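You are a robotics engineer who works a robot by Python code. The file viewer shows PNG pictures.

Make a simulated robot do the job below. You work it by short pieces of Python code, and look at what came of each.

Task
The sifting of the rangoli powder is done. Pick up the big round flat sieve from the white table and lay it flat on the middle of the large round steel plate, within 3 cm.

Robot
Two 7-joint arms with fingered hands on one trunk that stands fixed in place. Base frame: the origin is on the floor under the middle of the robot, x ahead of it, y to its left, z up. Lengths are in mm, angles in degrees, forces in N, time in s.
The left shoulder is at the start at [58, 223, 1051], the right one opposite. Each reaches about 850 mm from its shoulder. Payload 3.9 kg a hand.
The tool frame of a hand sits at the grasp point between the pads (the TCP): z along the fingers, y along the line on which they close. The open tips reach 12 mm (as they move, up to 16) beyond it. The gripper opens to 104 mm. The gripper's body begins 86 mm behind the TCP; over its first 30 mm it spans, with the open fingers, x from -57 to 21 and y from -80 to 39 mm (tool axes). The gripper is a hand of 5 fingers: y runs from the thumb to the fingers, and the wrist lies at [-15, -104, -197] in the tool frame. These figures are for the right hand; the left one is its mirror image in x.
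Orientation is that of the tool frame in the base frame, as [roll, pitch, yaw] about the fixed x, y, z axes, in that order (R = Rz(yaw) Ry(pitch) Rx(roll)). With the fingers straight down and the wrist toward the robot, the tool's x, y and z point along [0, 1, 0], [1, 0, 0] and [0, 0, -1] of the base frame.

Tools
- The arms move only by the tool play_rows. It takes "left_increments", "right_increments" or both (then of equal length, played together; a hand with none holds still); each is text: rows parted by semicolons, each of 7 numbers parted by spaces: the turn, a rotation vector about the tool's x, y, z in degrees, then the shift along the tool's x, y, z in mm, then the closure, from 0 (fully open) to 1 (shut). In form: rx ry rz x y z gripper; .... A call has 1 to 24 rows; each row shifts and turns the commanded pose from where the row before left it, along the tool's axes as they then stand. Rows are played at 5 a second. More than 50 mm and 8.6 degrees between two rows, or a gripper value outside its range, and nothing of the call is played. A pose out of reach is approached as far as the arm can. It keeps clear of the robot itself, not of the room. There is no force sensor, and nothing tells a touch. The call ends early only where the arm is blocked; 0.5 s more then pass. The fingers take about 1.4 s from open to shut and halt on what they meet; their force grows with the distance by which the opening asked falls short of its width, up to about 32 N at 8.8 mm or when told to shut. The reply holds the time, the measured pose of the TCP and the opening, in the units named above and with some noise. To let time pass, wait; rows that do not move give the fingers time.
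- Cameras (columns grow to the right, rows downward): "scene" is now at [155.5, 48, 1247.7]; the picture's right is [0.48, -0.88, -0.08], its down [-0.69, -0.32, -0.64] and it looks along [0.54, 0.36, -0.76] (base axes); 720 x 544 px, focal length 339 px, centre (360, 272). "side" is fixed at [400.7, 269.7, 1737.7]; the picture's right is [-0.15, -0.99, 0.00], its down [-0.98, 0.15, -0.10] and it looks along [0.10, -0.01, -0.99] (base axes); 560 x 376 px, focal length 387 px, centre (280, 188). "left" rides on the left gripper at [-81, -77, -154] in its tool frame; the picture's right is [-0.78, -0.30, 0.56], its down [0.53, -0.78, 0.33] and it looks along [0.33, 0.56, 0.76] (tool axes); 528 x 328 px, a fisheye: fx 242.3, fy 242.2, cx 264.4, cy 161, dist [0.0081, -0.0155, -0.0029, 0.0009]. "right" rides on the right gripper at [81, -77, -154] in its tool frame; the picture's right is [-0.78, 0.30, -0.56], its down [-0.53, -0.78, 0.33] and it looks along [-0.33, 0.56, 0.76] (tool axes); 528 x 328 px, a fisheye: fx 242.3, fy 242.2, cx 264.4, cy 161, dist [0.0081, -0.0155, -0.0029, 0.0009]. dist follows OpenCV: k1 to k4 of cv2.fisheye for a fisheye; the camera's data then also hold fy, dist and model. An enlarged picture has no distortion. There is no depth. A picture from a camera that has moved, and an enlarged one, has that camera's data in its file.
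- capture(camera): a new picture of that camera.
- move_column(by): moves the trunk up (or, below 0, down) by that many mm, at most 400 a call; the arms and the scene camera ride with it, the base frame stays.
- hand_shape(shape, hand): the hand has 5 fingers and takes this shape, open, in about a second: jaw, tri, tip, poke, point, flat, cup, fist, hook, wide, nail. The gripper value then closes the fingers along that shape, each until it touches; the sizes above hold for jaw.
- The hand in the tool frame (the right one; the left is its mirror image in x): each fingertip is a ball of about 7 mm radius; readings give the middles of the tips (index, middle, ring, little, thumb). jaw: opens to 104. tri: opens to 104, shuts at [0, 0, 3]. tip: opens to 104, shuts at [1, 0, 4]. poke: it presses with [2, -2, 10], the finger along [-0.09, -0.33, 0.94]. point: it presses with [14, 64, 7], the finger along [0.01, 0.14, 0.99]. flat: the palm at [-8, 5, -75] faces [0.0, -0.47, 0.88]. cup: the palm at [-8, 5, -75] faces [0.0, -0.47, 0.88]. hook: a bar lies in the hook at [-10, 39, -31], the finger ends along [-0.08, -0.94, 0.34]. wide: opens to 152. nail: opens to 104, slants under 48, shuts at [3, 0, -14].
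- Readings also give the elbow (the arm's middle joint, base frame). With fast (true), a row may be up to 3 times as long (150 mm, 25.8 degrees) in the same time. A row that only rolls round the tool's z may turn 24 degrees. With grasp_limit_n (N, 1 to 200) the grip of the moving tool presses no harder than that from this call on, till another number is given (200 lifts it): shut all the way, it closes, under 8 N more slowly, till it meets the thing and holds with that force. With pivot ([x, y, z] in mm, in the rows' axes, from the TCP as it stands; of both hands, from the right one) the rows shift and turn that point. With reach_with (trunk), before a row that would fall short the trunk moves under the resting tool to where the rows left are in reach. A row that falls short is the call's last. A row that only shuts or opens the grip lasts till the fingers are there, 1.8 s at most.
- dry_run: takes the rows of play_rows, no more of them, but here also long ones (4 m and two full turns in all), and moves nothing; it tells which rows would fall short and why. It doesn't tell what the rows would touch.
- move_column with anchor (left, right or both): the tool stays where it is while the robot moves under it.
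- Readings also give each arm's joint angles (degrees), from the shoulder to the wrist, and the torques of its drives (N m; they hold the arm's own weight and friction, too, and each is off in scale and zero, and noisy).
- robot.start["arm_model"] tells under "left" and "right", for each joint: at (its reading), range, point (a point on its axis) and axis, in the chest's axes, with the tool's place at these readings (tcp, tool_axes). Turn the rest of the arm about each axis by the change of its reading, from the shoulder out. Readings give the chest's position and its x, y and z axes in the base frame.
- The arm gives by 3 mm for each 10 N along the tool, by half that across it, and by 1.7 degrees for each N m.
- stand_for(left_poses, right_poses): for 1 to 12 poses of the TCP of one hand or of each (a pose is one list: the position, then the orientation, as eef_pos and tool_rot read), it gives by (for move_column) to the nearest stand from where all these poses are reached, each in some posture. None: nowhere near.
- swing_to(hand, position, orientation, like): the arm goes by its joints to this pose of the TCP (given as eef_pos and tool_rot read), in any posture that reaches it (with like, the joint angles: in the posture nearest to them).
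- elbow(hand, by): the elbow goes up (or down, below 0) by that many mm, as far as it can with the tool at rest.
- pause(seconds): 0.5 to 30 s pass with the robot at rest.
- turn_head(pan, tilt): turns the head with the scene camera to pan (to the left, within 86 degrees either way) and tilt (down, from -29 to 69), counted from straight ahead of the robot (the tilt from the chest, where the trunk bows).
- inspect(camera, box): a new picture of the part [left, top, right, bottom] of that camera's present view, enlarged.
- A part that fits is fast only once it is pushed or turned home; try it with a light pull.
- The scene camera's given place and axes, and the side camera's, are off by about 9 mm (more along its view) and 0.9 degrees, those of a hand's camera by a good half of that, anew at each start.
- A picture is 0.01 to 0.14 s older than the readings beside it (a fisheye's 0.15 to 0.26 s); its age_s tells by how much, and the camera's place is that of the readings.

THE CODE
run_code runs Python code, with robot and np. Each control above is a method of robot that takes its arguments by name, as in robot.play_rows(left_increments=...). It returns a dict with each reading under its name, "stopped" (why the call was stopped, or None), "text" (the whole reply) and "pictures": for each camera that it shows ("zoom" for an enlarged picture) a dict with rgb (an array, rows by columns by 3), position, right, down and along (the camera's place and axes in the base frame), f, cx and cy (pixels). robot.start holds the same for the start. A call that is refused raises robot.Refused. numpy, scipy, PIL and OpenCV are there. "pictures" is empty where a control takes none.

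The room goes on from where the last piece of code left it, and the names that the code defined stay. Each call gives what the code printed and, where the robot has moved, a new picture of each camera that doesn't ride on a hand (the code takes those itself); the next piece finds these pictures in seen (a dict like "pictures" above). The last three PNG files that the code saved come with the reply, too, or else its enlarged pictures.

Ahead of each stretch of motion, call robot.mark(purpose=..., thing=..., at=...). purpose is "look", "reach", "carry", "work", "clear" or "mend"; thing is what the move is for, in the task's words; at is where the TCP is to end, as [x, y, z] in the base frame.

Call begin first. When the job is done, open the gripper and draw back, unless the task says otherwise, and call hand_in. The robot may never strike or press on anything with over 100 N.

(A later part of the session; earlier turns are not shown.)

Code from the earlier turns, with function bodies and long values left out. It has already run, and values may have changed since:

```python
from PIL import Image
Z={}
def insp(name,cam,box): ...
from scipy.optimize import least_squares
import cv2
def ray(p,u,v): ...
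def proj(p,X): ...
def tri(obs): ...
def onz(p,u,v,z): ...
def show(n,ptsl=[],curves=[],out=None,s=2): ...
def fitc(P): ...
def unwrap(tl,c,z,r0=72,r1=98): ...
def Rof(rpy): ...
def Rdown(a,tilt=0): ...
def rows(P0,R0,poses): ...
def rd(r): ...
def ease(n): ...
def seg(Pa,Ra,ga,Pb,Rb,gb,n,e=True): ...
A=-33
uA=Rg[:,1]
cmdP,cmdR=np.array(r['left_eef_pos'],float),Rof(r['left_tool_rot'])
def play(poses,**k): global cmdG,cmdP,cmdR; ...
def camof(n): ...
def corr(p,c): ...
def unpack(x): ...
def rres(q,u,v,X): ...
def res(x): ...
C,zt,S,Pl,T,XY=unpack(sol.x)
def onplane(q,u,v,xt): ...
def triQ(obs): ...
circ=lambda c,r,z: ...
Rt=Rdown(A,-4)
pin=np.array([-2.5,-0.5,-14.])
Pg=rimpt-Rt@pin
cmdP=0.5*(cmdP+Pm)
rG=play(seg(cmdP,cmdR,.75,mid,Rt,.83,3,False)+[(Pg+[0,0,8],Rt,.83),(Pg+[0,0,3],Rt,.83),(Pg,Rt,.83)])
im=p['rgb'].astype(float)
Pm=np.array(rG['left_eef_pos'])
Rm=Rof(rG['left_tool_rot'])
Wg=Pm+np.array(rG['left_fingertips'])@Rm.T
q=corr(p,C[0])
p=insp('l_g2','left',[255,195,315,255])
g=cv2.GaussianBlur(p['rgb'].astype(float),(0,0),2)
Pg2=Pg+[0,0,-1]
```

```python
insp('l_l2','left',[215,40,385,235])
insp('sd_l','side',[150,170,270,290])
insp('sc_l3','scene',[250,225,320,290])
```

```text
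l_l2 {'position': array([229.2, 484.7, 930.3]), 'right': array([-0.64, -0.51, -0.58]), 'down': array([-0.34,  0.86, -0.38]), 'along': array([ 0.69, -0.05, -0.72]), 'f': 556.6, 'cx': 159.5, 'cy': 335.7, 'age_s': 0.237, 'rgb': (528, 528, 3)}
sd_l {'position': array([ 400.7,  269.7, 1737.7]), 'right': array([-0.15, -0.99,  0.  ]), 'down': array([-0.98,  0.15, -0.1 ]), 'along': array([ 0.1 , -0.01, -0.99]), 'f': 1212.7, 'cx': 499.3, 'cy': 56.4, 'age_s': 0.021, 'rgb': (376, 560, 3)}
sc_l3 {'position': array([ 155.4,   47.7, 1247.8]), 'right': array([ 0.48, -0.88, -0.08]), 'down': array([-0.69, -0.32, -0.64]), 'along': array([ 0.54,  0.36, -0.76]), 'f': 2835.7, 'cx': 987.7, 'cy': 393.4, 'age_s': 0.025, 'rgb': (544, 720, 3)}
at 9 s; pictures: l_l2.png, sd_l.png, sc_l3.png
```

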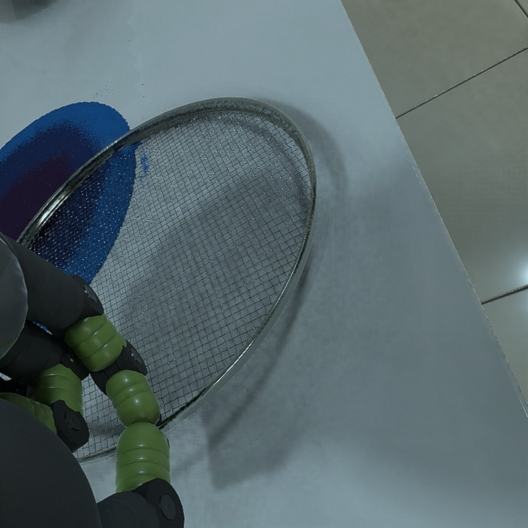

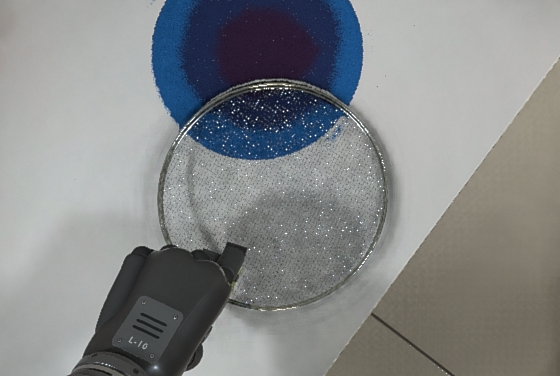

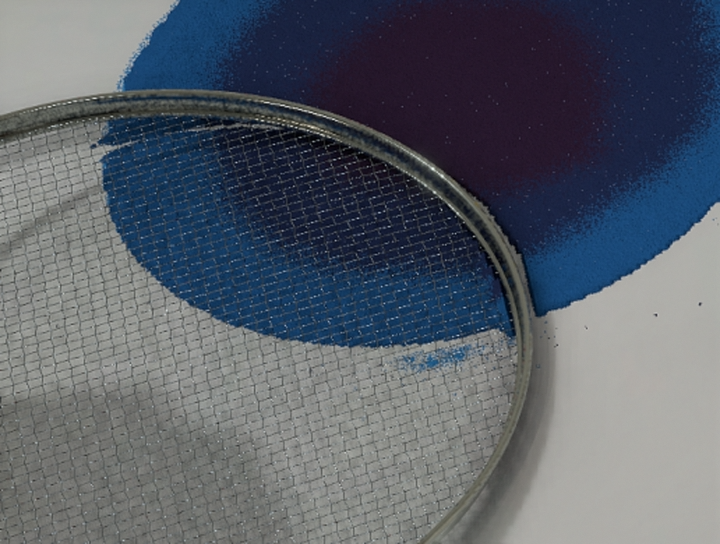

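```python
def fit_sieve(obs,x0):
    def f(x):
        n=np.r_[x[3],x[4],1.];n/=np.linalg.norm(n);o=[]
        for nme,l in obs.items():
            q=corr(Z[nme],C[camof(nme)])
            for u,v in l:
                a,d=ray(q,u,v);X=a+d*((x[:3]-a)@n)/(d@n);o.append((np.linalg.norm(X-x[:3])-89.1)*abs(d@n)**.5)
        return o
    s=least_squares(f,x0,loss='soft_l1');x=s.x;n=np.r_[x[3],x[4],1.];n/=np.linalg.norm(n)
    print('centre',x[:3],'tilt',np.degrees(np.arccos(n[2])).round(1),'down-azimuth',np.degrees(np.arctan2(n[1],n[0])).round(),'rms',np.std(s.fun).round(2),'lowest top',(x[2]-89*np.sqrt(1-n[2]**2)).round(1))
    return x[:3],n
cL,nL=fit_sieve({'sc_l':[(139,278),(230,143),(300,106),(420,82),(500,90),(570,118),(625,165),(647,230),(628,300),(570,370),(480,422),(360,443),(260,428),(190,385)],
'l_l2':[(230,97),(275,107),(305,140),(317,190),(305,255),(270,322),(225,377),(180,107),(130,131),(80,168),(35,218)],
'sd_l':[(158,200),(168,150),(200,107),(245,82),(275,79),(330,96),(370,135),(388,195),(372,255),(330,296),(272,310)]},[418,457,780,.1,-.1])
```

```text
centre [412.91 454.94 780.41] tilt 7.8 down-azimuth -48.0 rms 0.96 lowest top 768.4
at 9 s; pictures: none, as the robot has not moved
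```

```python
pin0=cmdP+cmdR@pin
def arc(t): t=np.radians(t);return (-174*np.cos(t)+6*np.sin(t))*uA+np.array([0,0,174*np.sin(t)+6*np.cos(t)])
ps=[]
for t,tl in ((10,-5.5),(13,-8),(16,-10.5),(19,-13),(21,-14)):
    R=Rdown(A,tl);ps.append((pin0+arc(t)-arc(8.3)+1.5*uA-R@pin,R,1.0))
robot.mark(purpose='carry',thing='big round flat sieve',at=ps[-1][0].round().tolist())
rL2=play(ps)
insp('sc_m','scene',[170,205,320,320])
insp('l_m','left',[225,160,295,240])
insp('l_m2','left',[215,40,385,235])
```

```text
clock 10.0
stopped None
left_eef_pos [360.8, 498.7, 820.2]
left_tool_rot [166.0, -0.2, 56.9]
left_width 0.0
left_shape nail
left_fingertips [[-3.8, 5.8, -13.4], [8.9, -1.9, -57.9], [25.9, -4.0, -66.0], [37.2, -6.8, -70.6], [-1.7, -6.4, -15.9]]
left_joint angles [-5.2, 44.7, 52.4, 105.1, 89.0, -90.2, -45.7]
left_joint torques [4.09, 13.12, 4.0, 3.17, 0.75, 0.6, 0.11]
left_elbow [13.5, 465.6, 834.9]
right_eef_pos [517.4, 12.6, 979.6]
chest position [18.7, 1.1, 1057.2]
cmd [360.1 498.3 818.9] err [0.7 0.4 1.3]
sc_m {'position': array([ 155.5,   47.8, 1247.7]), 'right': array([ 0.48, -0.88, -0.08]), 'down': array([-0.69, -0.32, -0.64]), 'along': array([ 0.54,  0.36, -0.76]), 'f': 1602.8, 'cx': 904.0, 'cy': 316.9, 'age_s': 0.029, 'rgb': (544, 720, 3)}
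l_m {'position': array([221.3, 491.4, 949.4]), 'right': array([-0.55, -0.57, -0.61]), 'down': array([-0.27,  0.82, -0.51]), 'along': array([ 0.79, -0.11, -0.6 ]), 'f': 1527.2, 'cx': 293.1, 'cy': 6.5, 'age_s': 0.24, 'rgb': (528, 528, 3)}
l_m2 {'position': array([221.3, 491.4, 949.4]), 'right': array([-0.55, -0.57, -0.61]), 'down': array([-0.27,  0.82, -0.51]), 'along': array([ 0.79, -0.11, -0.6 ]), 'f': 556.6, 'cx': 159.5, 'cy': 335.7, 'age_s': 0.24, 'rgb': (528, 528, 3)}
at 10 s; pictures: scene, side, sc_m.png, l_m.png, l_m2.png
```

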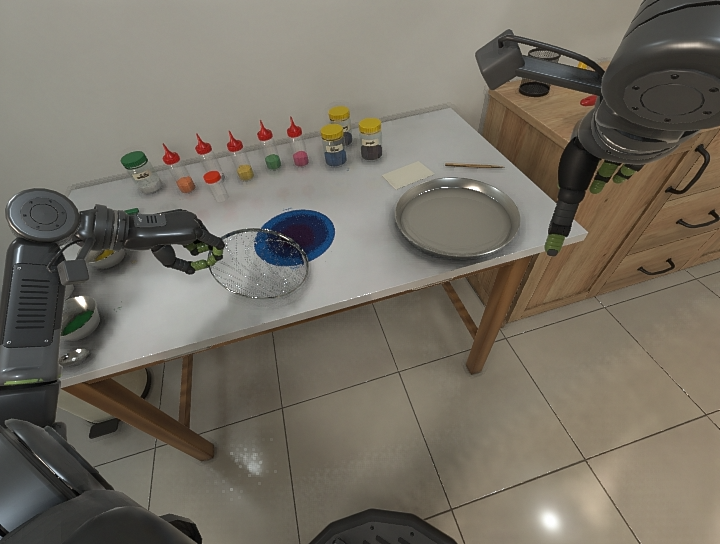

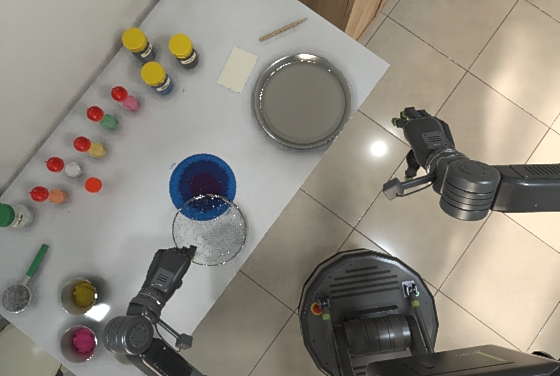

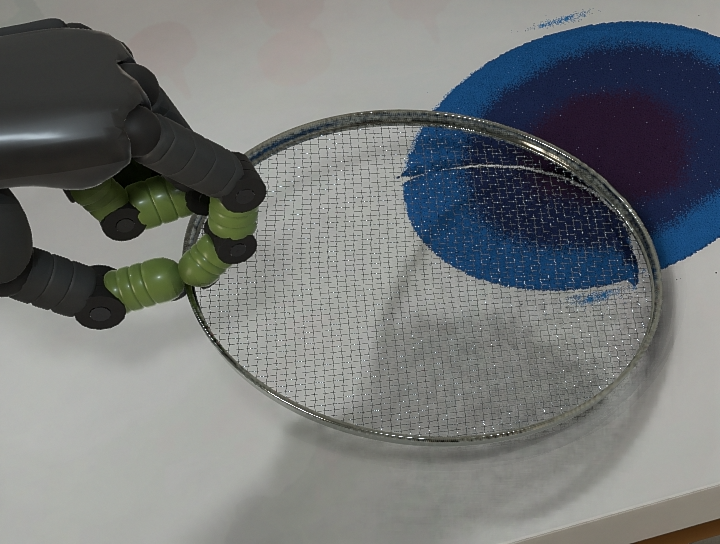

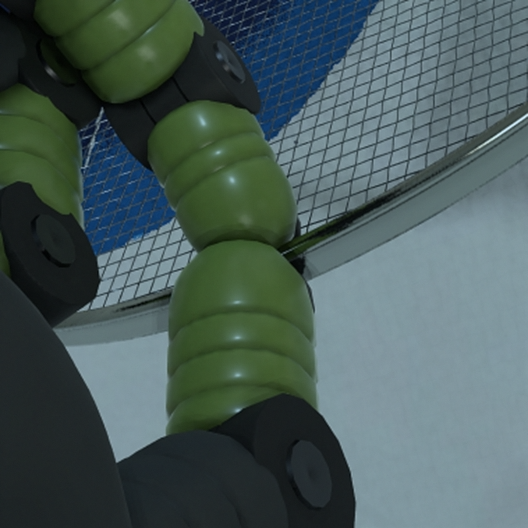

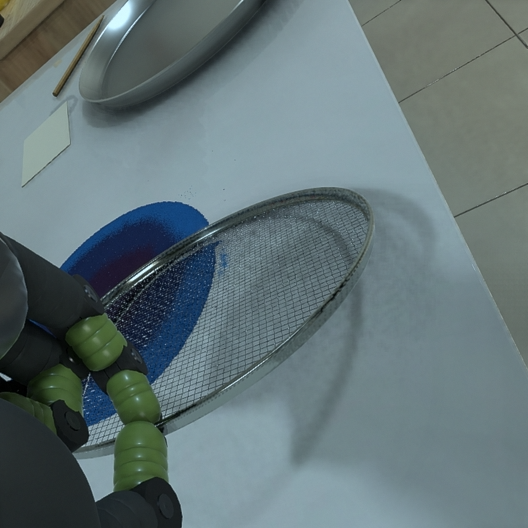

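```python
insp('sd_m','side',[150,170,270,290])
cM,nM=fit_sieve({'sc_m':[(184,250),(255,146),(320,119),(390,110),(470,116),(550,143),(615,190),(655,255),(661,300),(640,365),(580,415),(500,441),(450,445),(370,436),(290,408),(225,357),(195,310)],
'l_m2':[(330,187),(360,194),(375,220),(365,255),(335,292),(280,345),(220,390),(290,192),(230,214),(170,247),(115,286)]},[425,452,800,.3,-.2])
Pm=np.array(rL2['left_eef_pos']);Rm=Rof(rL2['left_tool_rot'])
print('tool centre',(cM-Pm)@Rm,'n',nM@Rm)
insp('sc_m3','scene',[195,245,235,285])
```

```text
sd_m {'position': array([ 400.7,  269.7, 1737.7]), 'right': array([-0.15, -0.99,  0.  ]), 'down': array([-0.98,  0.15, -0.1 ]), 'along': array([ 0.1 , -0.01, -0.99]), 'f': 1212.7, 'cx': 499.3, 'cy': 56.4, 'age_s': 0.025, 'rgb': (376, 560, 3)}
centre [418.4  444.72 798.5 ] tilt 21.4 down-azimuth -52.0 rms 0.46 lowest top 766.1
tool centre [-13.84  70.18  39.81] n [-0.11  0.56 -0.82]
sc_m3 {'position': array([ 155.5,   47.8, 1247.7]), 'right': array([ 0.48, -0.88, -0.08]), 'down': array([-0.69, -0.32, -0.64]), 'along': array([ 0.54,  0.36, -0.76]), 'f': 4608.0, 'cx': 2332.0, 'cy': 367.2, 'age_s': 0.029, 'rgb': (544, 720, 3)}
at 10 s; pictures: sd_m.png, sc_m3.png
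```

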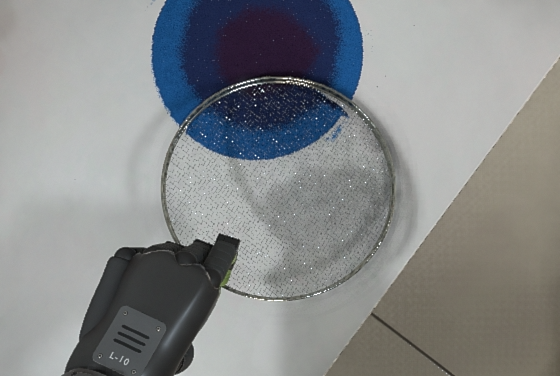

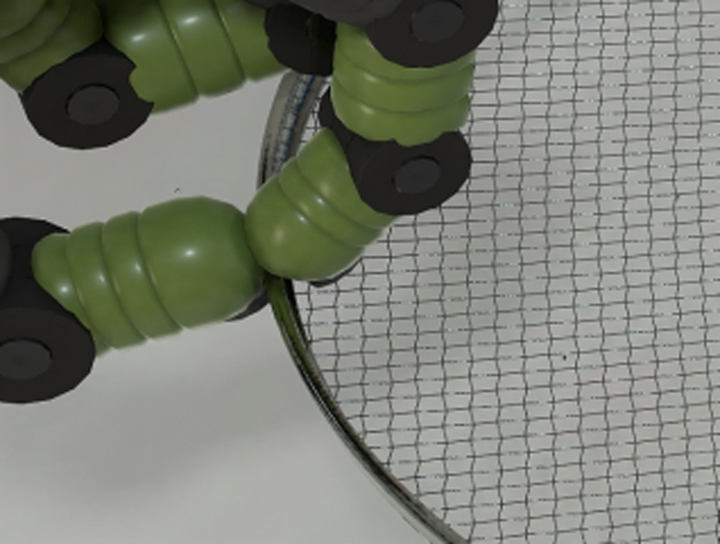

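```python
q=corr(Z['sc_m'],C[0]);E=[onz(q,u,v,zt) for u,v in ((535,543),(719,484))]
q=corr(Z['sd_m'],C[1]);E+=[onz(q,u,v,zt) for u,v in ((325,375),(559,57))]
q=corr(Z['l_m2'],C[2]);E+=[onz(q,u,v,zt) for u,v in ((349,1),(527,370))]
q=corr(Z['l_sieve'],C[2]);E+=[onz(q,u,v,zt) for u,v in ((527,255),(459,527))]
q=corr(Z['sc_plate'],C[0]);E+=[onz(q,u,v,zt) for u,v in ((719,399),(200,543))]
E=np.array(E);print(E,(E[:,0]+E[:,1]))
q=corr(Z['sd_sieve'],C[1]);print('powder',fitc(np.array([onz(q,u,v,zt) for u,v in ((170,125),(260,36),(351,125),(260,217),(196,62),(325,62))])))
q=corr(Z['sd_plate'],C[1]);print('plate floor',fitc(np.array([onz(q,u,v,zt+2) for u,v in ((153,190),(160,145),(190,98),(240,68),(285,63),(340,77),(380,108),(170,255))])))
q=corr(Z['sc_plate'],C[0]);print('plate floor',fitc(np.array([onz(q,u,v,zt+2) for u,v in ((150,188),(220,151),(310,135),(380,139),(470,165),(530,200))])))
for az in (-20,-10,0):
  for pg in ([267,429],[300,400]):
    R=Rdown(az,-32)
    r=robot.dry_run(left_increments=rows(cmdP,cmdR,[([*pg,757],Rdown(az,-4),1),([*pg,800],R,.8),([*pg,768],R,.8),([*pg,830],R,1),([620,200,830],Rdown(-20,-30),1),([620,200,770],Rdown(-20,-20),1)]))
    print(az,pg,r['text'].split('left fingertips')[0])
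```

```text
[[346.6  352.98 761.86]
 [397.3  306.08 761.86]
 [265.44 437.9  761.86]
 [485.56 214.98 761.86]
 [499.27 203.53 761.86]
 [294.25 412.58 761.86]
 [370.74 332.95 761.86]
 [279.2  425.6  761.86]
 [697.38   2.73 761.86]
 [533.71 169.57 761.86]] [699.58 703.38 703.34 700.55 702.8  706.83 703.68 704.8  700.11 703.28]
powder (array([527.5, 456.3]), np.float64(86.0), np.float64(0.5))
plate floor (array([704. , 169.7]), np.float64(111.1), np.float64(0.66))
plate floor (array([707.3, 169.6]), np.float64(108.9), np.float64(0.15))
-20 [267, 429] every row is in reach

-20 [300, 400] every row is in reach

-10 [267, 429] every row is in reach

-10 [300, 400] every row is in reach

0 [267, 429] every row is in reach

0 [300, 400] left hand would fall short: row 4, 5 (row 4: joint 4 at its end (1 is at the shoulder); short by 18.0 mm and 0.0 degrees; another posture of the arm reaches the last pose; with reach_with the robot looks for a place from which the rows are in reach)
at 10 s; pictures: scene, side
```

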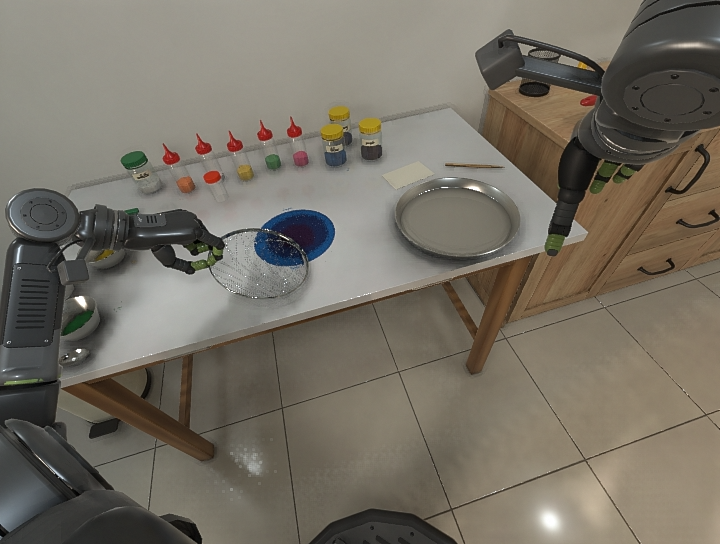

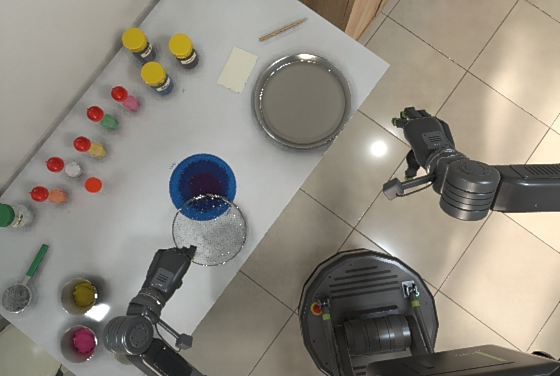

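```python
pinA=cmdP+cmdR@pin;print(pinA)
pinB=np.array([262,424,757+14.0])
K=pinA[:2]+(cM[:2]-pinA[:2])/np.linalg.norm(cM[:2]-pinA[:2])*163
az0=np.degrees(np.arctan2(*(K-pinA[:2])[::-1]))
ps=[];n=11
for i,t in enumerate(ease(n)):
    xy=pinA[:2]+(pinB[:2]-pinA[:2])*t
    s=(i+1)/n;h=1-(3*s**2-2*s**3)
    z=pinB[2]+(pinA[2]-pinB[2])*h
    L=np.sqrt(175**2-(z-769)**2);d=(K-xy)/np.linalg.norm(K-xy);K=xy+d*L
    az=np.degrees(np.arctan2(d[1],d[0]));ha=az+(A-az0)*(1-0.7*s)
    R=Rdown(ha,-4-10*h);ps.append((np.r_[xy,z]-R@pin,R,1.0))
    print(xy.round(),round(z),K.round(),round(az),round(ha),(xy+d*87.6).round())
robot.mark(purpose='mend',thing='big round flat sieve',at=ps[-1][0].round().tolist())
print(robot.dry_run(left_increments=rows(cmdP,cmdR,ps))['text'][:100])
rS=play(ps)
insp('sc_s','scene',[185,255,325,360])
insp('l_s','left',[215,40,385,235])
insp('sd_s','side',[160,195,290,305])
```

```text
[355.48 498.26 832.33]
[351. 495.] 831 [479. 393.] -39 -32 [420. 440.]
[345. 490.] 827 [479. 393.] -36 -29 [416. 439.]
[336. 483.] 821 [477. 394.] -32 -26 [410. 436.]
[326. 475.] 814 [475. 395.] -28 -22 [403. 434.]
[314. 466.] 806 [471. 397.] -24 -19 [395. 431.]
[303. 457.] 797 [466. 399.] -19 -15 [386. 427.]
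[292. 448.] 789 [459. 401.] -16 -12 [376. 424.]
[282. 440.] 782 [452. 402.] -12 -9 [367. 421.]
[273. 433.] 776 [445. 404.] -10 -6 [359. 418.]
[266. 427.] 772 [440. 404.] -8 -5 [353. 416.]
[262. 424.] 771 [436. 405.] -6 -4 [349. 414.]
every row is in reach
left fingertips at the last pose, as now bent (base frame): [[268.0, 422.0, 77
clock 12.8
stopped None
left_eef_pos [263.0, 426.6, 756.9]
left_tool_rot [175.8, 0.1, 85.9]
left_width 0.0
left_shape nail
left_fingertips [[-4.6, 1.3, -14.5], [9.6, -1.2, -59.4], [25.9, -4.0, -66.0], [37.2, -6.8, -70.6], [-3.3, -4.2, -16.3]]
left_joint angles [-22.3, 20.1, 56.8, 138.0, 61.8, -85.5, -19.1]
left_joint torques [-0.79, 6.06, 2.71, 3.47, 0.34, 0.79, 0.09]
left_elbow [-91.8, 352.6, 786.5]
right_eef_pos [517.4, 12.3, 980.8]
chest position [18.5, 1.8, 1056.8]
cmd [263.7 426.4 757.1] err [-0.7  0.2 -0.2]
sc_s {'position': array([ 154.7,   46.9, 1247.9]), 'right': array([ 0.48, -0.88, -0.08]), 'down': array([-0.69, -0.32, -0.65]), 'along': array([ 0.54,  0.36, -0.76]), 'f': 1742.5, 'cx': 900.0, 'cy': 89.4, 'age_s': 0.023, 'rgb': (544, 720, 3)}
l_s {'position': array([170.5, 351.5, 906.2]), 'right': array([-0.31, -0.76, -0.58]), 'down': array([-0.71,  0.58, -0.39]), 'along': array([ 0.63,  0.29, -0.72]), 'f': 556.6, 'cx': 159.5, 'cy': 335.7, 'age_s': 0.253, 'rgb': (528, 528, 3)}
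sd_s {'position': array([ 400.7,  269.7, 1737.7]), 'right': array([-0.15, -0.99,  0.  ]), 'down': array([-0.98,  0.15, -0.1 ]), 'along': array([ 0.1 , -0.01, -0.99]), 'f': 1322.9, 'cx': 468.0, 'cy': -23.9, 'age_s': 0.042, 'rgb': (376, 560, 3)}
at 15 s; pictures: scene, side, sc_s.png, l_s.png, sd_s.png
```

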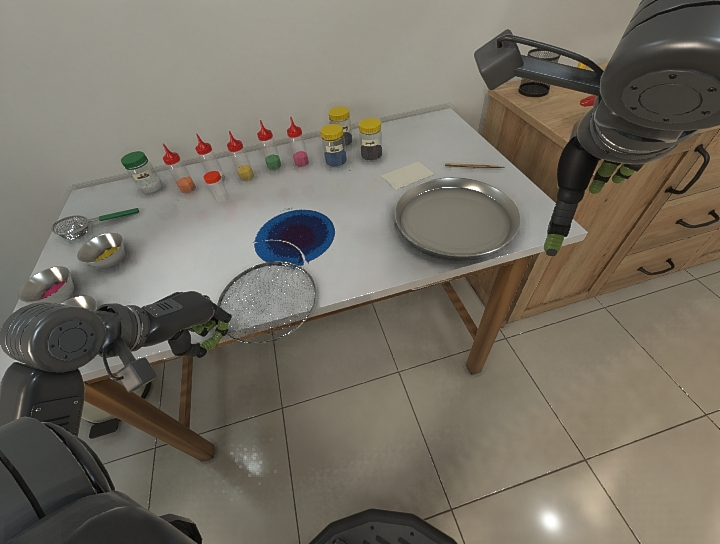

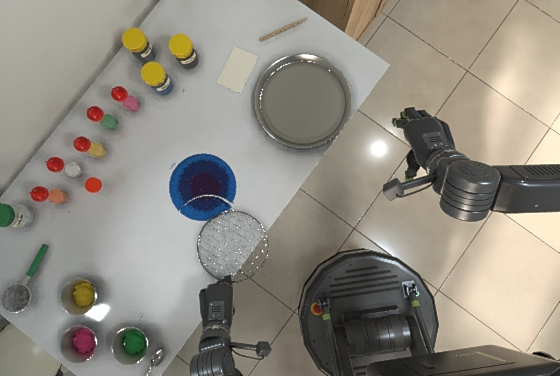

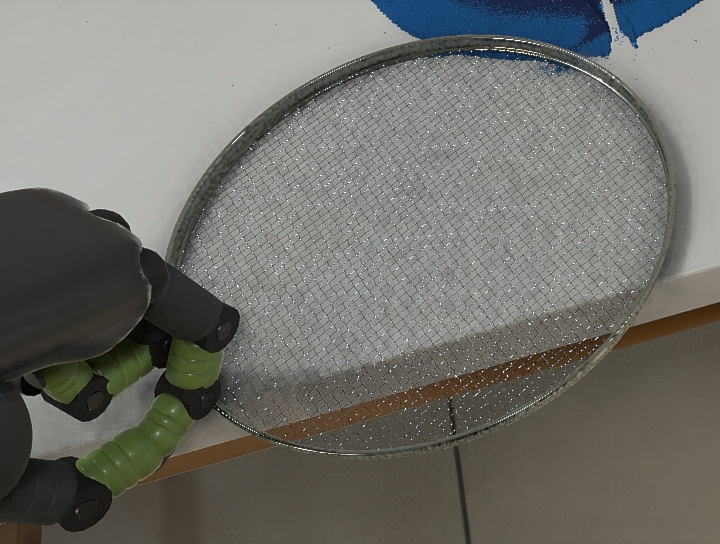

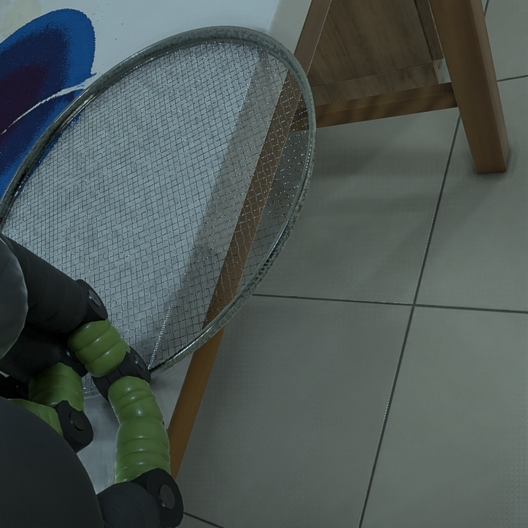

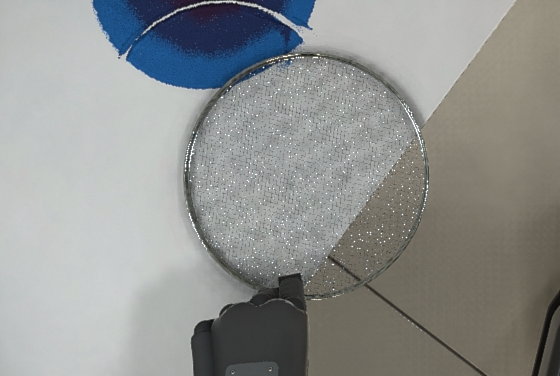

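```python
obsS={'sc_s':[(167,255),(195,190),(250,120),(320,76),(400,45),(480,35),(560,46),(625,82),(665,135),(677,205),(660,280),(620,340),(550,400),(460,442),(365,458),(290,450),(235,428)],
'l_s':[(225,26),(270,37),(302,68),(316,130),(305,200),(275,265),(235,315),(190,355),(170,37),(120,63),(70,108),(25,170)],
'sd_s':[(183,175),(193,125),(225,80),(270,57),(307,52),(360,63),(405,100),(430,175),(415,232),(375,280),(320,299),(240,280),(200,238)]}
cS2,nS2=fit_sieve(obsS,[370,400,767,0,0])
for n,l in obsS.items(): print(n,fitc(np.array([onz(corr(Z[n],C[camof(n)]),u,v,767.1) for u,v in l])))
print('inside',(cS2[0]+cS2[1]-703)/2**.5)
insp('l_s2','left',[225,150,305,245])
insp('sc_s5','scene',[190,310,250,360])
insp('sc_s6','scene',[245,205,340,280])
```

```text
centre [368.25 401.54 765.6 ] tilt 0.9 down-azimuth -129.0 rms 1.57 lowest top 764.1
sc_s (array([368.3, 401.3]), np.float64(89.6), np.float64(0.43))
l_s (array([363.4, 397.7]), np.float64(86.8), np.float64(1.59))
sd_s (array([368.4, 401.5]), np.float64(89.8), np.float64(0.68))
inside 47.228616406694606
l_s2 {'position': array([170.5, 351.5, 906.2]), 'right': array([-0.31, -0.76, -0.58]), 'down': array([-0.71,  0.58, -0.39]), 'along': array([ 0.63,  0.29, -0.72]), 'f': 1285.1, 'cx': 260.3, 'cy': 58.9, 'age_s': 0.24, 'rgb': (528, 528, 3)}
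sc_s5 {'position': array([ 154.7,   46.9, 1247.9]), 'right': array([ 0.48, -0.88, -0.08]), 'down': array([-0.69, -0.32, -0.65]), 'along': array([ 0.54,  0.36, -0.76]), 'f': 3686.4, 'cx': 1883.2, 'cy': -413.4, 'age_s': 0.027, 'rgb': (544, 720, 3)}
sc_s6 {'position': array([ 154.7,   46.9, 1247.9]), 'right': array([ 0.48, -0.88, -0.08]), 'down': array([-0.69, -0.32, -0.65]), 'along': array([ 0.54,  0.36, -0.76]), 'f': 2457.6, 'cx': 849.6, 'cy': 486.0, 'age_s': 0.052, 'rgb': (544, 720, 3)}
at 18 s; pictures: l_s2.png, sc_s5.png, sc_s6.png
```

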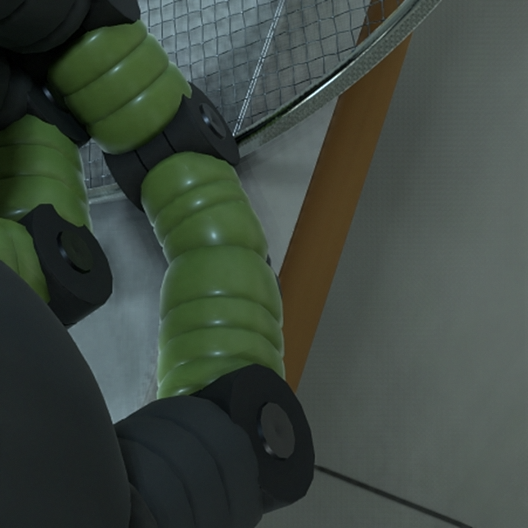

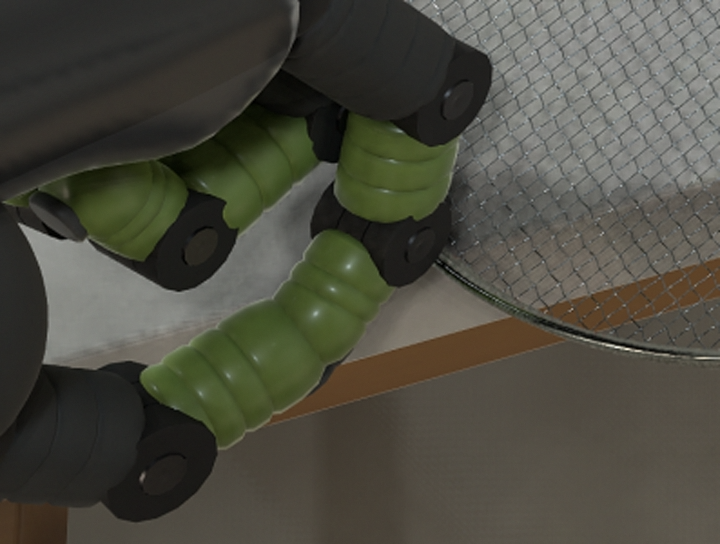

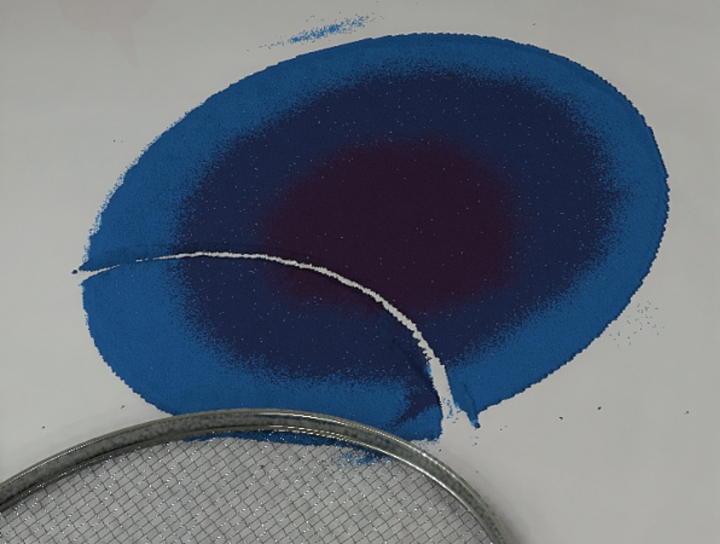

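```python
c2=np.array([368.3,401.4,0])
def graspP(az,tl,c=c2,zf=770.0):
    R=Rdown(az,tl);u=Rdown(az)[:,1];F=c-79.5*u;F[2]=zf
    return F-R@np.array([0,8.5,4.]),R
for az in (-4,-7):
    Pq,Rq=graspP(az,-35);print(az,Pq)
    for lift in ([20,0,50],[45,-10,55]):
        r=robot.dry_run(left_increments=rows(cmdP,cmdR,[([268,420,797],Rdown(az,-22),1),(Pq+[0,0,22],Rq,.7),(Pq,Rq,.7),(Pq+[0,0,20],Rq,1),(Pq+lift,Rdown(az-6,-35),1),([450,330,825],Rdown(-20,-35),1),([620,205,825],Rdown(-22,-35),1),([620,205,772],Rdown(-22,-20),1)]))
        print(lift,r['text'].split('left fingertips')[0])
```

```text
-4 [279.76 407.59 768.4 ]
[20, 0, 50] every row is in reach

[45, -10, 55] every row is in reach

-7 [280.2  412.22 768.4 ]
[20, 0, 50] every row is in reach

[45, -10, 55] every row is in reach
at 21 s; pictures: scene, side
```

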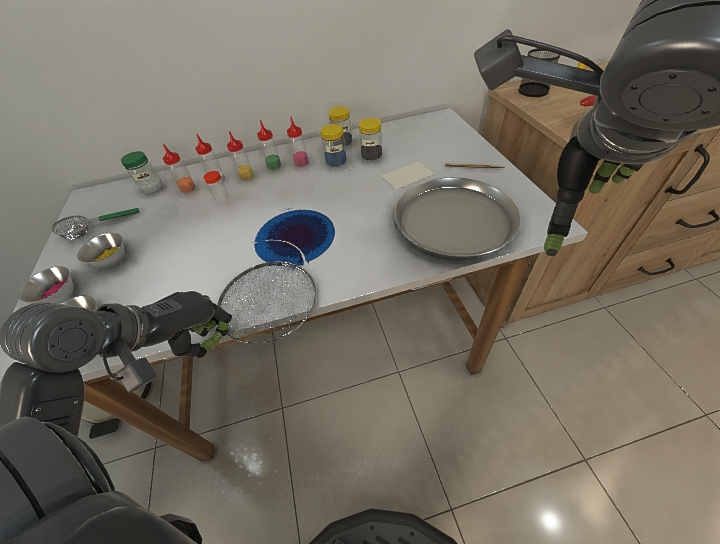

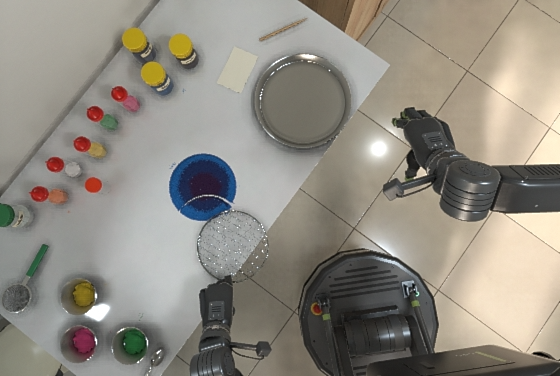

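```python
AZ=-4;Pq,Rq=graspP(AZ,-35)
robot.mark(purpose='mend',thing='big round flat sieve',at=Pq.round().tolist())
Pa=cmdP.copy()
r=play([(Pa+[-1,0,8],Rdown(AZ,-6),1.0),(Pa+[0,-2,20],Rdown(AZ,-12),1.0),(Pa+[5,-7,32],Rdown(AZ,-19),.85),(Pa+[9,-11,38],Rdown(AZ,-25),.7)])
r=robot.hand_shape(shape='tri',hand='left');rd(r)
rH2=play(seg(cmdP,cmdR,0,Pq+[0,0,12],Rq,.8,4,False)+[(Pq+[0,0,12],Rq,.8)])
insp('sc_t','scene',[185,295,275,365])
insp('l_t','left',[220,130,320,250])
insp('l_t2','left',[215,40,385,235])
```

```text
clock 23.6
stopped None
left_eef_pos [272.2, 414.9, 796.6]
left_tool_rot [154.9, -0.2, 86.0]
left_width 31.9
left_shape nail
left_fingertips [[-2.4, 23.0, -14.0], [7.7, -4.6, -47.3], [24.8, -7.2, -56.2], [35.9, -7.4, -62.4], [-2.0, -23.7, -15.2]]
left_joint angles [-22.0, 6.7, 65.3, 140.5, 75.3, -73.2, -33.6]
left_joint torques [-1.95, 4.44, 1.87, 3.62, 0.58, 0.9, 0.04]
left_elbow [-104.6, 281.4, 770.4]
right_eef_pos [517.2, 12.3, 980.9]
chest position [18.3, 1.5, 1056.8]
cmd [272.7 415.4 795.1] err [-0.5 -0.5  1.5]
clock 24.5
stopped None
left_eef_pos [272.2, 414.9, 796.5]
left_tool_rot [154.9, -0.2, 86.0]
left_width 93.6
left_shape tri
left_fingertips [[-7.4, 56.5, 3.2], [8.9, 52.9, 3.6], [24.8, -7.2, -56.2], [35.9, -7.4, -62.4], [-1.3, -58.8, 1.3]]
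left_joint angles [-22.0, 6.7, 65.3, 140.5, 75.3, -73.2, -33.6]
left_joint torques [-2.66, 4.7, 2.08, 3.76, 0.67, 0.84, 0.07]
left_elbow [-102.2, 280.9, 770.2]
right_eef_pos [517.3, 12.2, 980.9]
chest position [18.4, 1.5, 1056.8]
clock 26.2
stopped None
left_eef_pos [280.2, 406.5, 781.0]
left_tool_rot [144.7, 0.0, 86.1]
left_width 23.4
left_shape tri
left_fingertips [[-9.5, 17.8, 3.6], [8.9, 19.2, 4.7], [24.8, -7.2, -56.2], [35.9, -7.4, -62.4], [0.6, -21.3, 2.6]]
left_joint angles [-21.5, -2.5, 63.6, 136.5, 83.2, -65.4, -49.3]
left_joint torques [-2.39, 3.63, 1.79, 4.53, 0.84, 0.69, 0.12]
left_elbow [-103.2, 226.5, 763.6]
right_eef_pos [517.2, 12.0, 981.0]
chest position [18.4, 1.3, 1056.6]
cmd [279.8 407.6 780.4] err [ 0.4 -1.1  0.6]
sc_t {'position': array([ 154.7,   46.3, 1247.7]), 'right': array([ 0.48, -0.88, -0.08]), 'down': array([-0.69, -0.32, -0.65]), 'along': array([ 0.54,  0.36, -0.76]), 'f': 2633.1, 'cx': 1370.3, 'cy': -178.7, 'age_s': 0.052, 'rgb': (544, 720, 3)}
l_t {'position': array([124.2, 336.5, 862.2]), 'right': array([ 0.03, -0.78, -0.63]), 'down': array([-0.4 ,  0.56, -0.72]), 'along': array([ 0.91,  0.27, -0.3 ]), 'f': 1010.6, 'cx': 238.4, 'cy': 132.0, 'age_s': 0.23, 'rgb': (528, 528, 3)}
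l_t2 {'position': array([124.2, 336.5, 862.2]), 'right': array([ 0.03, -0.78, -0.63]), 'down': array([-0.4 ,  0.56, -0.72]), 'along': array([ 0.91,  0.27, -0.3 ]), 'f': 556.6, 'cx': 159.5, 'cy': 335.7, 'age_s': 0.23, 'rgb': (528, 528, 3)}
at 26 s; pictures: scene, side, sc_t.png, l_t.png, l_t2.png
```

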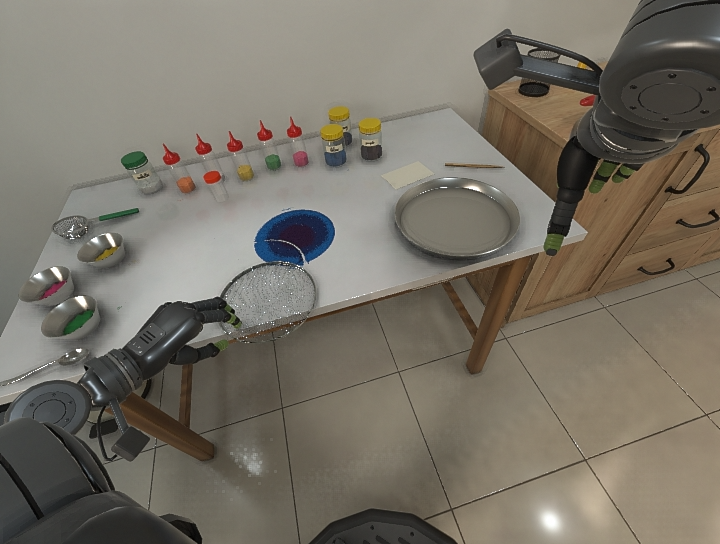

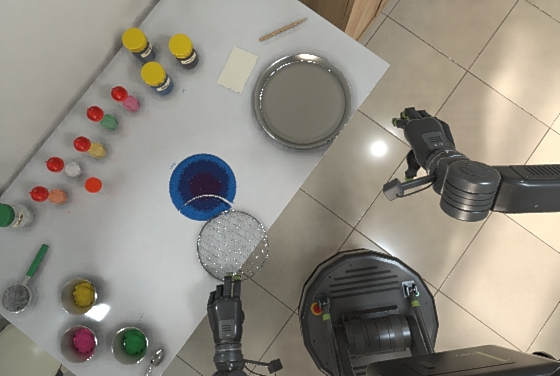

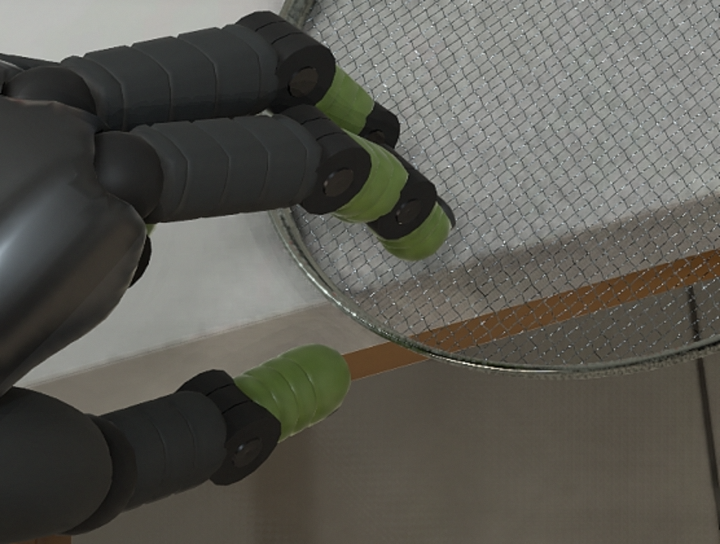

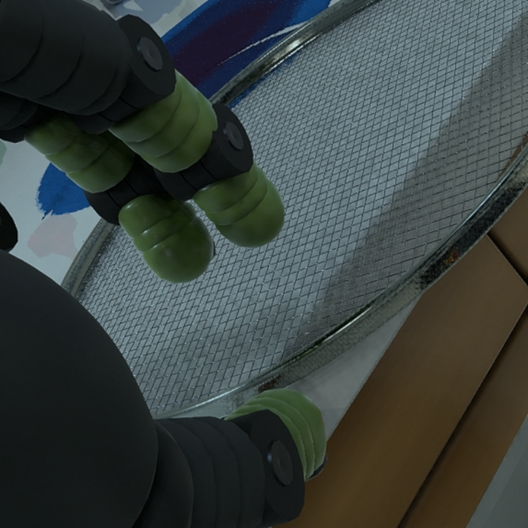

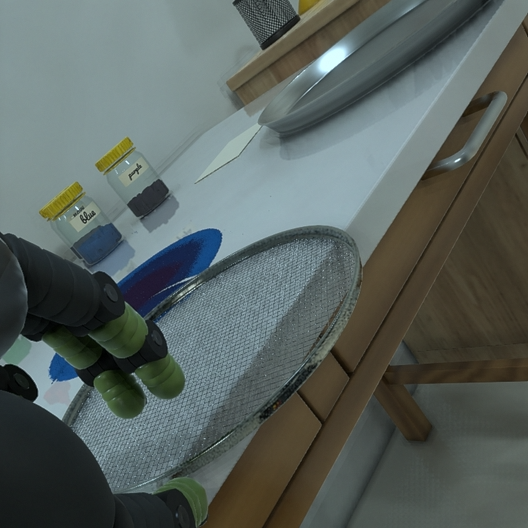

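```python
Pm=np.array(rH2['left_eef_pos']);Rm=Rof(rH2['left_tool_rot']);Wt=Pm+np.array(rH2['left_fingertips'])@Rm.T
print(Wt[[0,1,4]])
qs=corr(Z['sc_t'],C[0]);ql=corr(Z['l_t'],C[2]);ql2=corr(Z['l_t2'],C[2])
for nm,o in (('thumbIP',[(qs,246,452),(ql,280,463)]),('idxDIP',[(qs,407,213),(ql,233,136)]),('idxPIP',[(qs,339,182),(ql,149,54)]),('idxtip',[(qs,418,230),(ql,251,213)])):
    X,e=triQ(o);print(nm,X,(X-Pm)@Rm,e)
for n in ('l_t','sc_t','l_t2'):
    q=corr(Z[n],C[camof(n)])
    show(n,proj(q,Wt[[0,1,4]]),[(proj(q,circ(c2,88.2,zt+5.5)),(255,0,0)),(proj(q,circ(c2,87,zt)),(255,255,0))])
```

```text
[[296.12 395.89 788.35]
 [299.15 414.13 788.26]
 [264.4  408.18 766.57]]
thumbIP [244.   400.25 776.3 ] [ -8.7  -31.84 -16.79] [1.6, 1.6]
idxDIP [292.58 387.02 805.78] [-18.59  25.48 -12.32] [1.2, 1.2]
idxPIP [284.81 386.39 828.7 ] [-19.75  32.44 -35.48] [1.3, 1.3]
idxtip [295.6  394.9  789.84] [-10.53  18.3    2.12] [0.6, 0.6]
at 26 s; pictures: l_t_o.png, sc_t_o.png, l_t2_o.png
```

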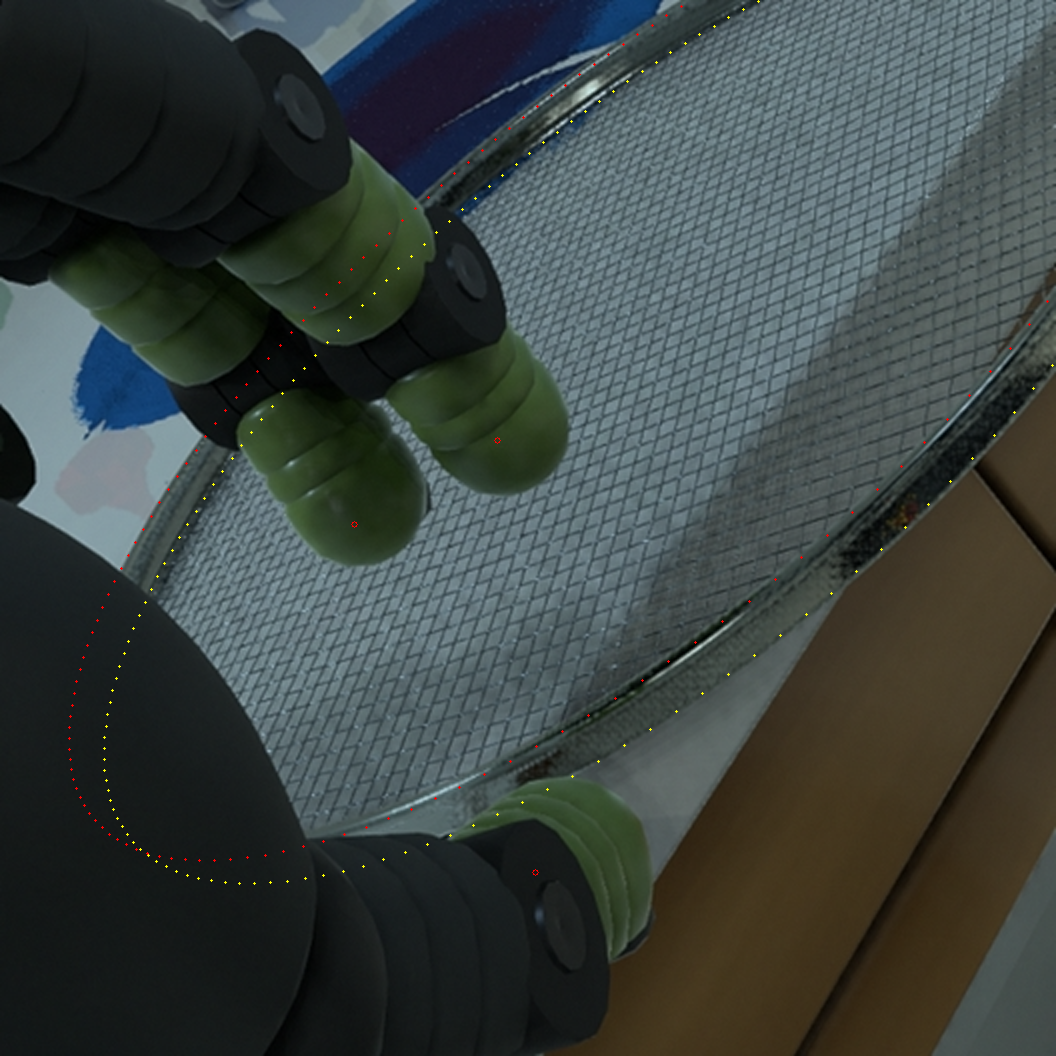

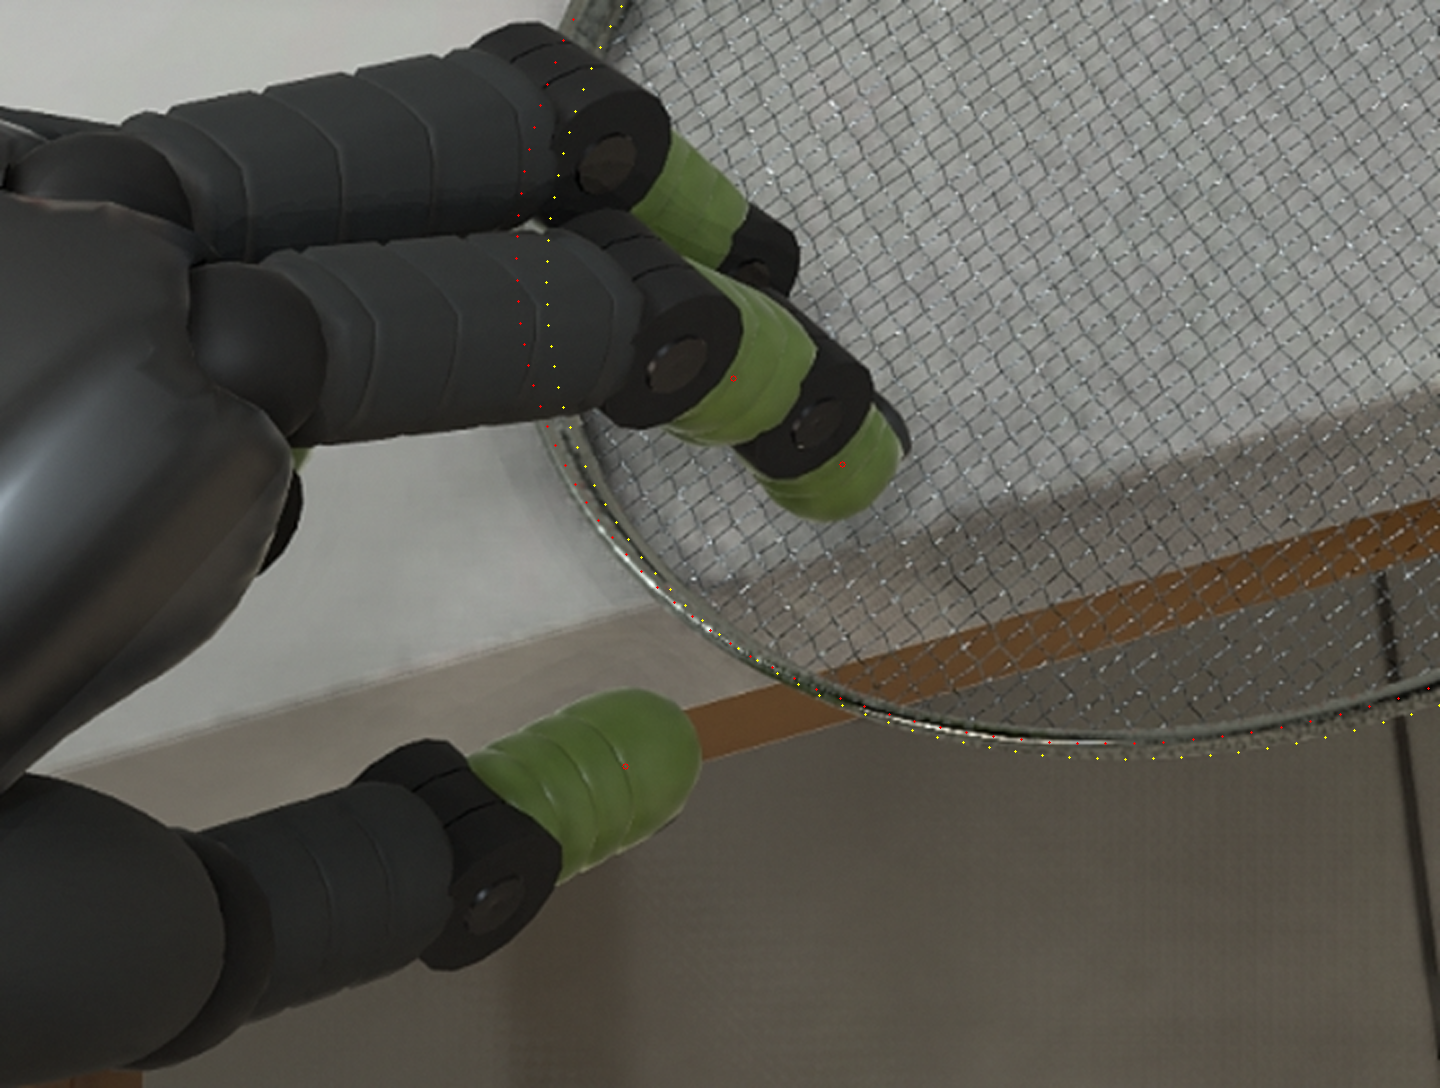

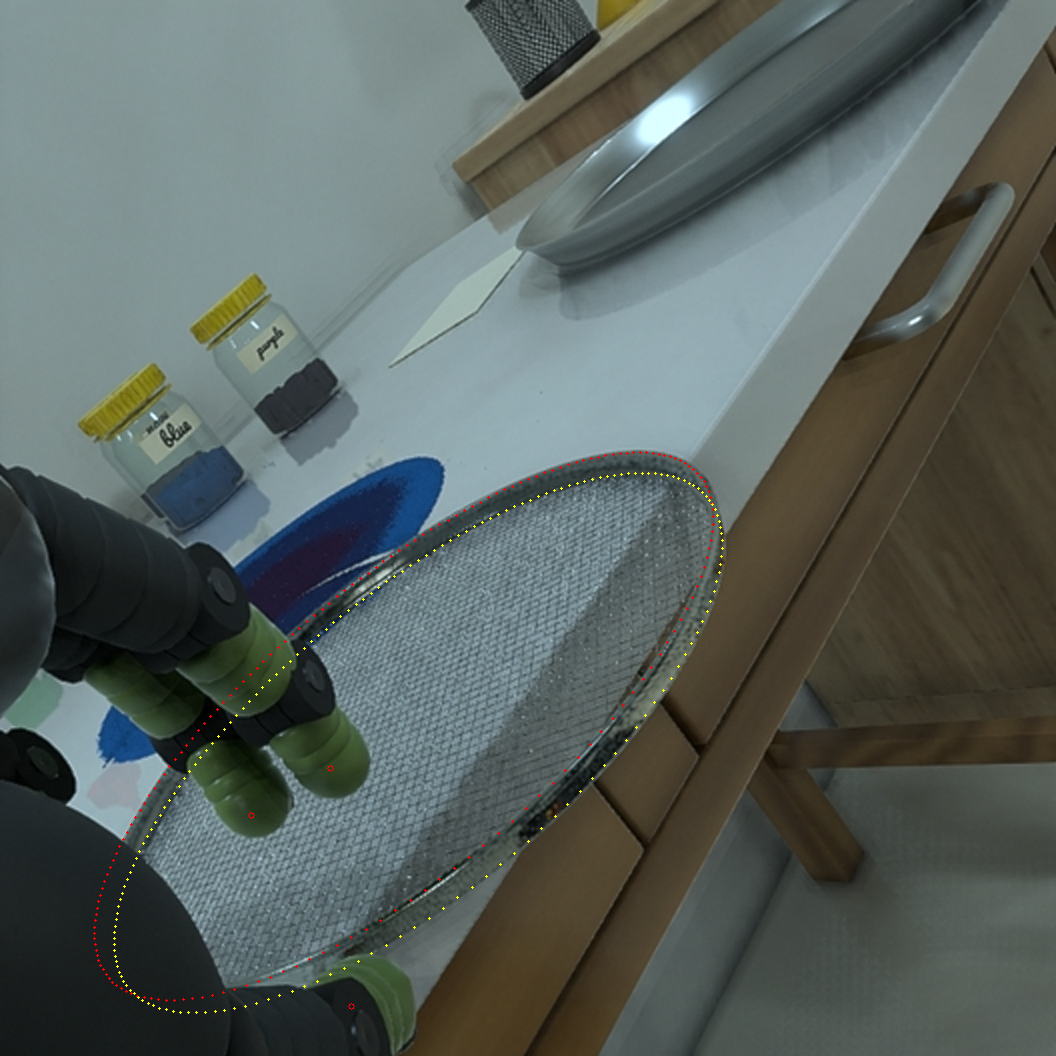

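```python
TL=-42
Pq,Rq=graspP(AZ,TL,zf=770.2);print(Pq)
ps=[(Pq+[0,0,7],Rdown(AZ,-39),.82),(Pq+[0,0,2],Rq,.86),(Pq,Rq,.9),(Pq,Rq,1.0)]
r=robot.dry_run(left_increments=rows(cmdP,cmdR,ps+[(Pq+[3,0,20],Rq,1),(Pq+[25,-8,45],Rdown(-8,TL),1),([450,330,825],Rdown(-18,TL),1),([625,200,825],Rdown(-22,TL),1),([625,200,772],Rdown(-22,-15),1)]))
print(r['text'].split('left fingertips')[0])
if 'every row is in reach' in r['text']:
    rC2=play(ps,grasp_limit_n=22)
    insp('sc_u','scene',[195,305,265,360])
    insp('l_u','left',[225,150,305,245])
    insp('l_u2','left',[215,40,385,235])
```

```text
[280.02 407.57 767.48]
every row is in reach

clock 28.8
stopped None
left_eef_pos [279.6, 405.8, 769.6]
left_tool_rot [137.7, -0.1, 85.9]
left_width 0.0
left_shape tri
left_fingertips [[-9.6, -1.4, 1.5], [9.6, 3.8, 3.1], [25.1, -8.3, -62.4], [36.3, -8.3, -67.4], [0.8, 4.2, -1.7]]
left_joint angles [-24.8, -5.1, 60.8, 131.9, 93.6, -58.3, -61.9]
left_joint torques [-4.82, 1.86, 2.3, 2.58, -0.51, 0.39, -0.02]
left_elbow [-120.2, 212.7, 774.5]
right_eef_pos [516.8, 11.9, 982.3]
chest position [18.2, 0.6, 1057.3]
cmd [280.  407.6 767.5] err [-0.4 -1.8  2.1]
sc_u {'position': array([ 153.9,   45.5, 1248. ]), 'right': array([ 0.48, -0.88, -0.08]), 'down': array([-0.69, -0.32, -0.65]), 'along': array([ 0.54,  0.36, -0.76]), 'f': 3351.2, 'cx': 1645.8, 'cy': -326.4, 'age_s': 0.022, 'rgb': (544, 720, 3)}
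l_u {'position': array([113.5, 335.9, 833.1]), 'right': array([ 0.1 , -0.78, -0.61]), 'down': array([-0.31,  0.56, -0.77]), 'along': array([ 0.94,  0.27, -0.19]), 'f': 1285.1, 'cx': 260.3, 'cy': 58.9, 'age_s': 0.234, 'rgb': (528, 528, 3)}
l_u2 {'position': array([113.5, 335.9, 833.1]), 'right': array([ 0.1 , -0.78, -0.61]), 'down': array([-0.31,  0.56, -0.77]), 'along': array([ 0.94,  0.27, -0.19]), 'f': 556.6, 'cx': 159.5, 'cy': 335.7, 'age_s': 0.234, 'rgb': (528, 528, 3)}
at 29 s; pictures: scene, side, sc_u.png, l_u.png, l_u2.png
```

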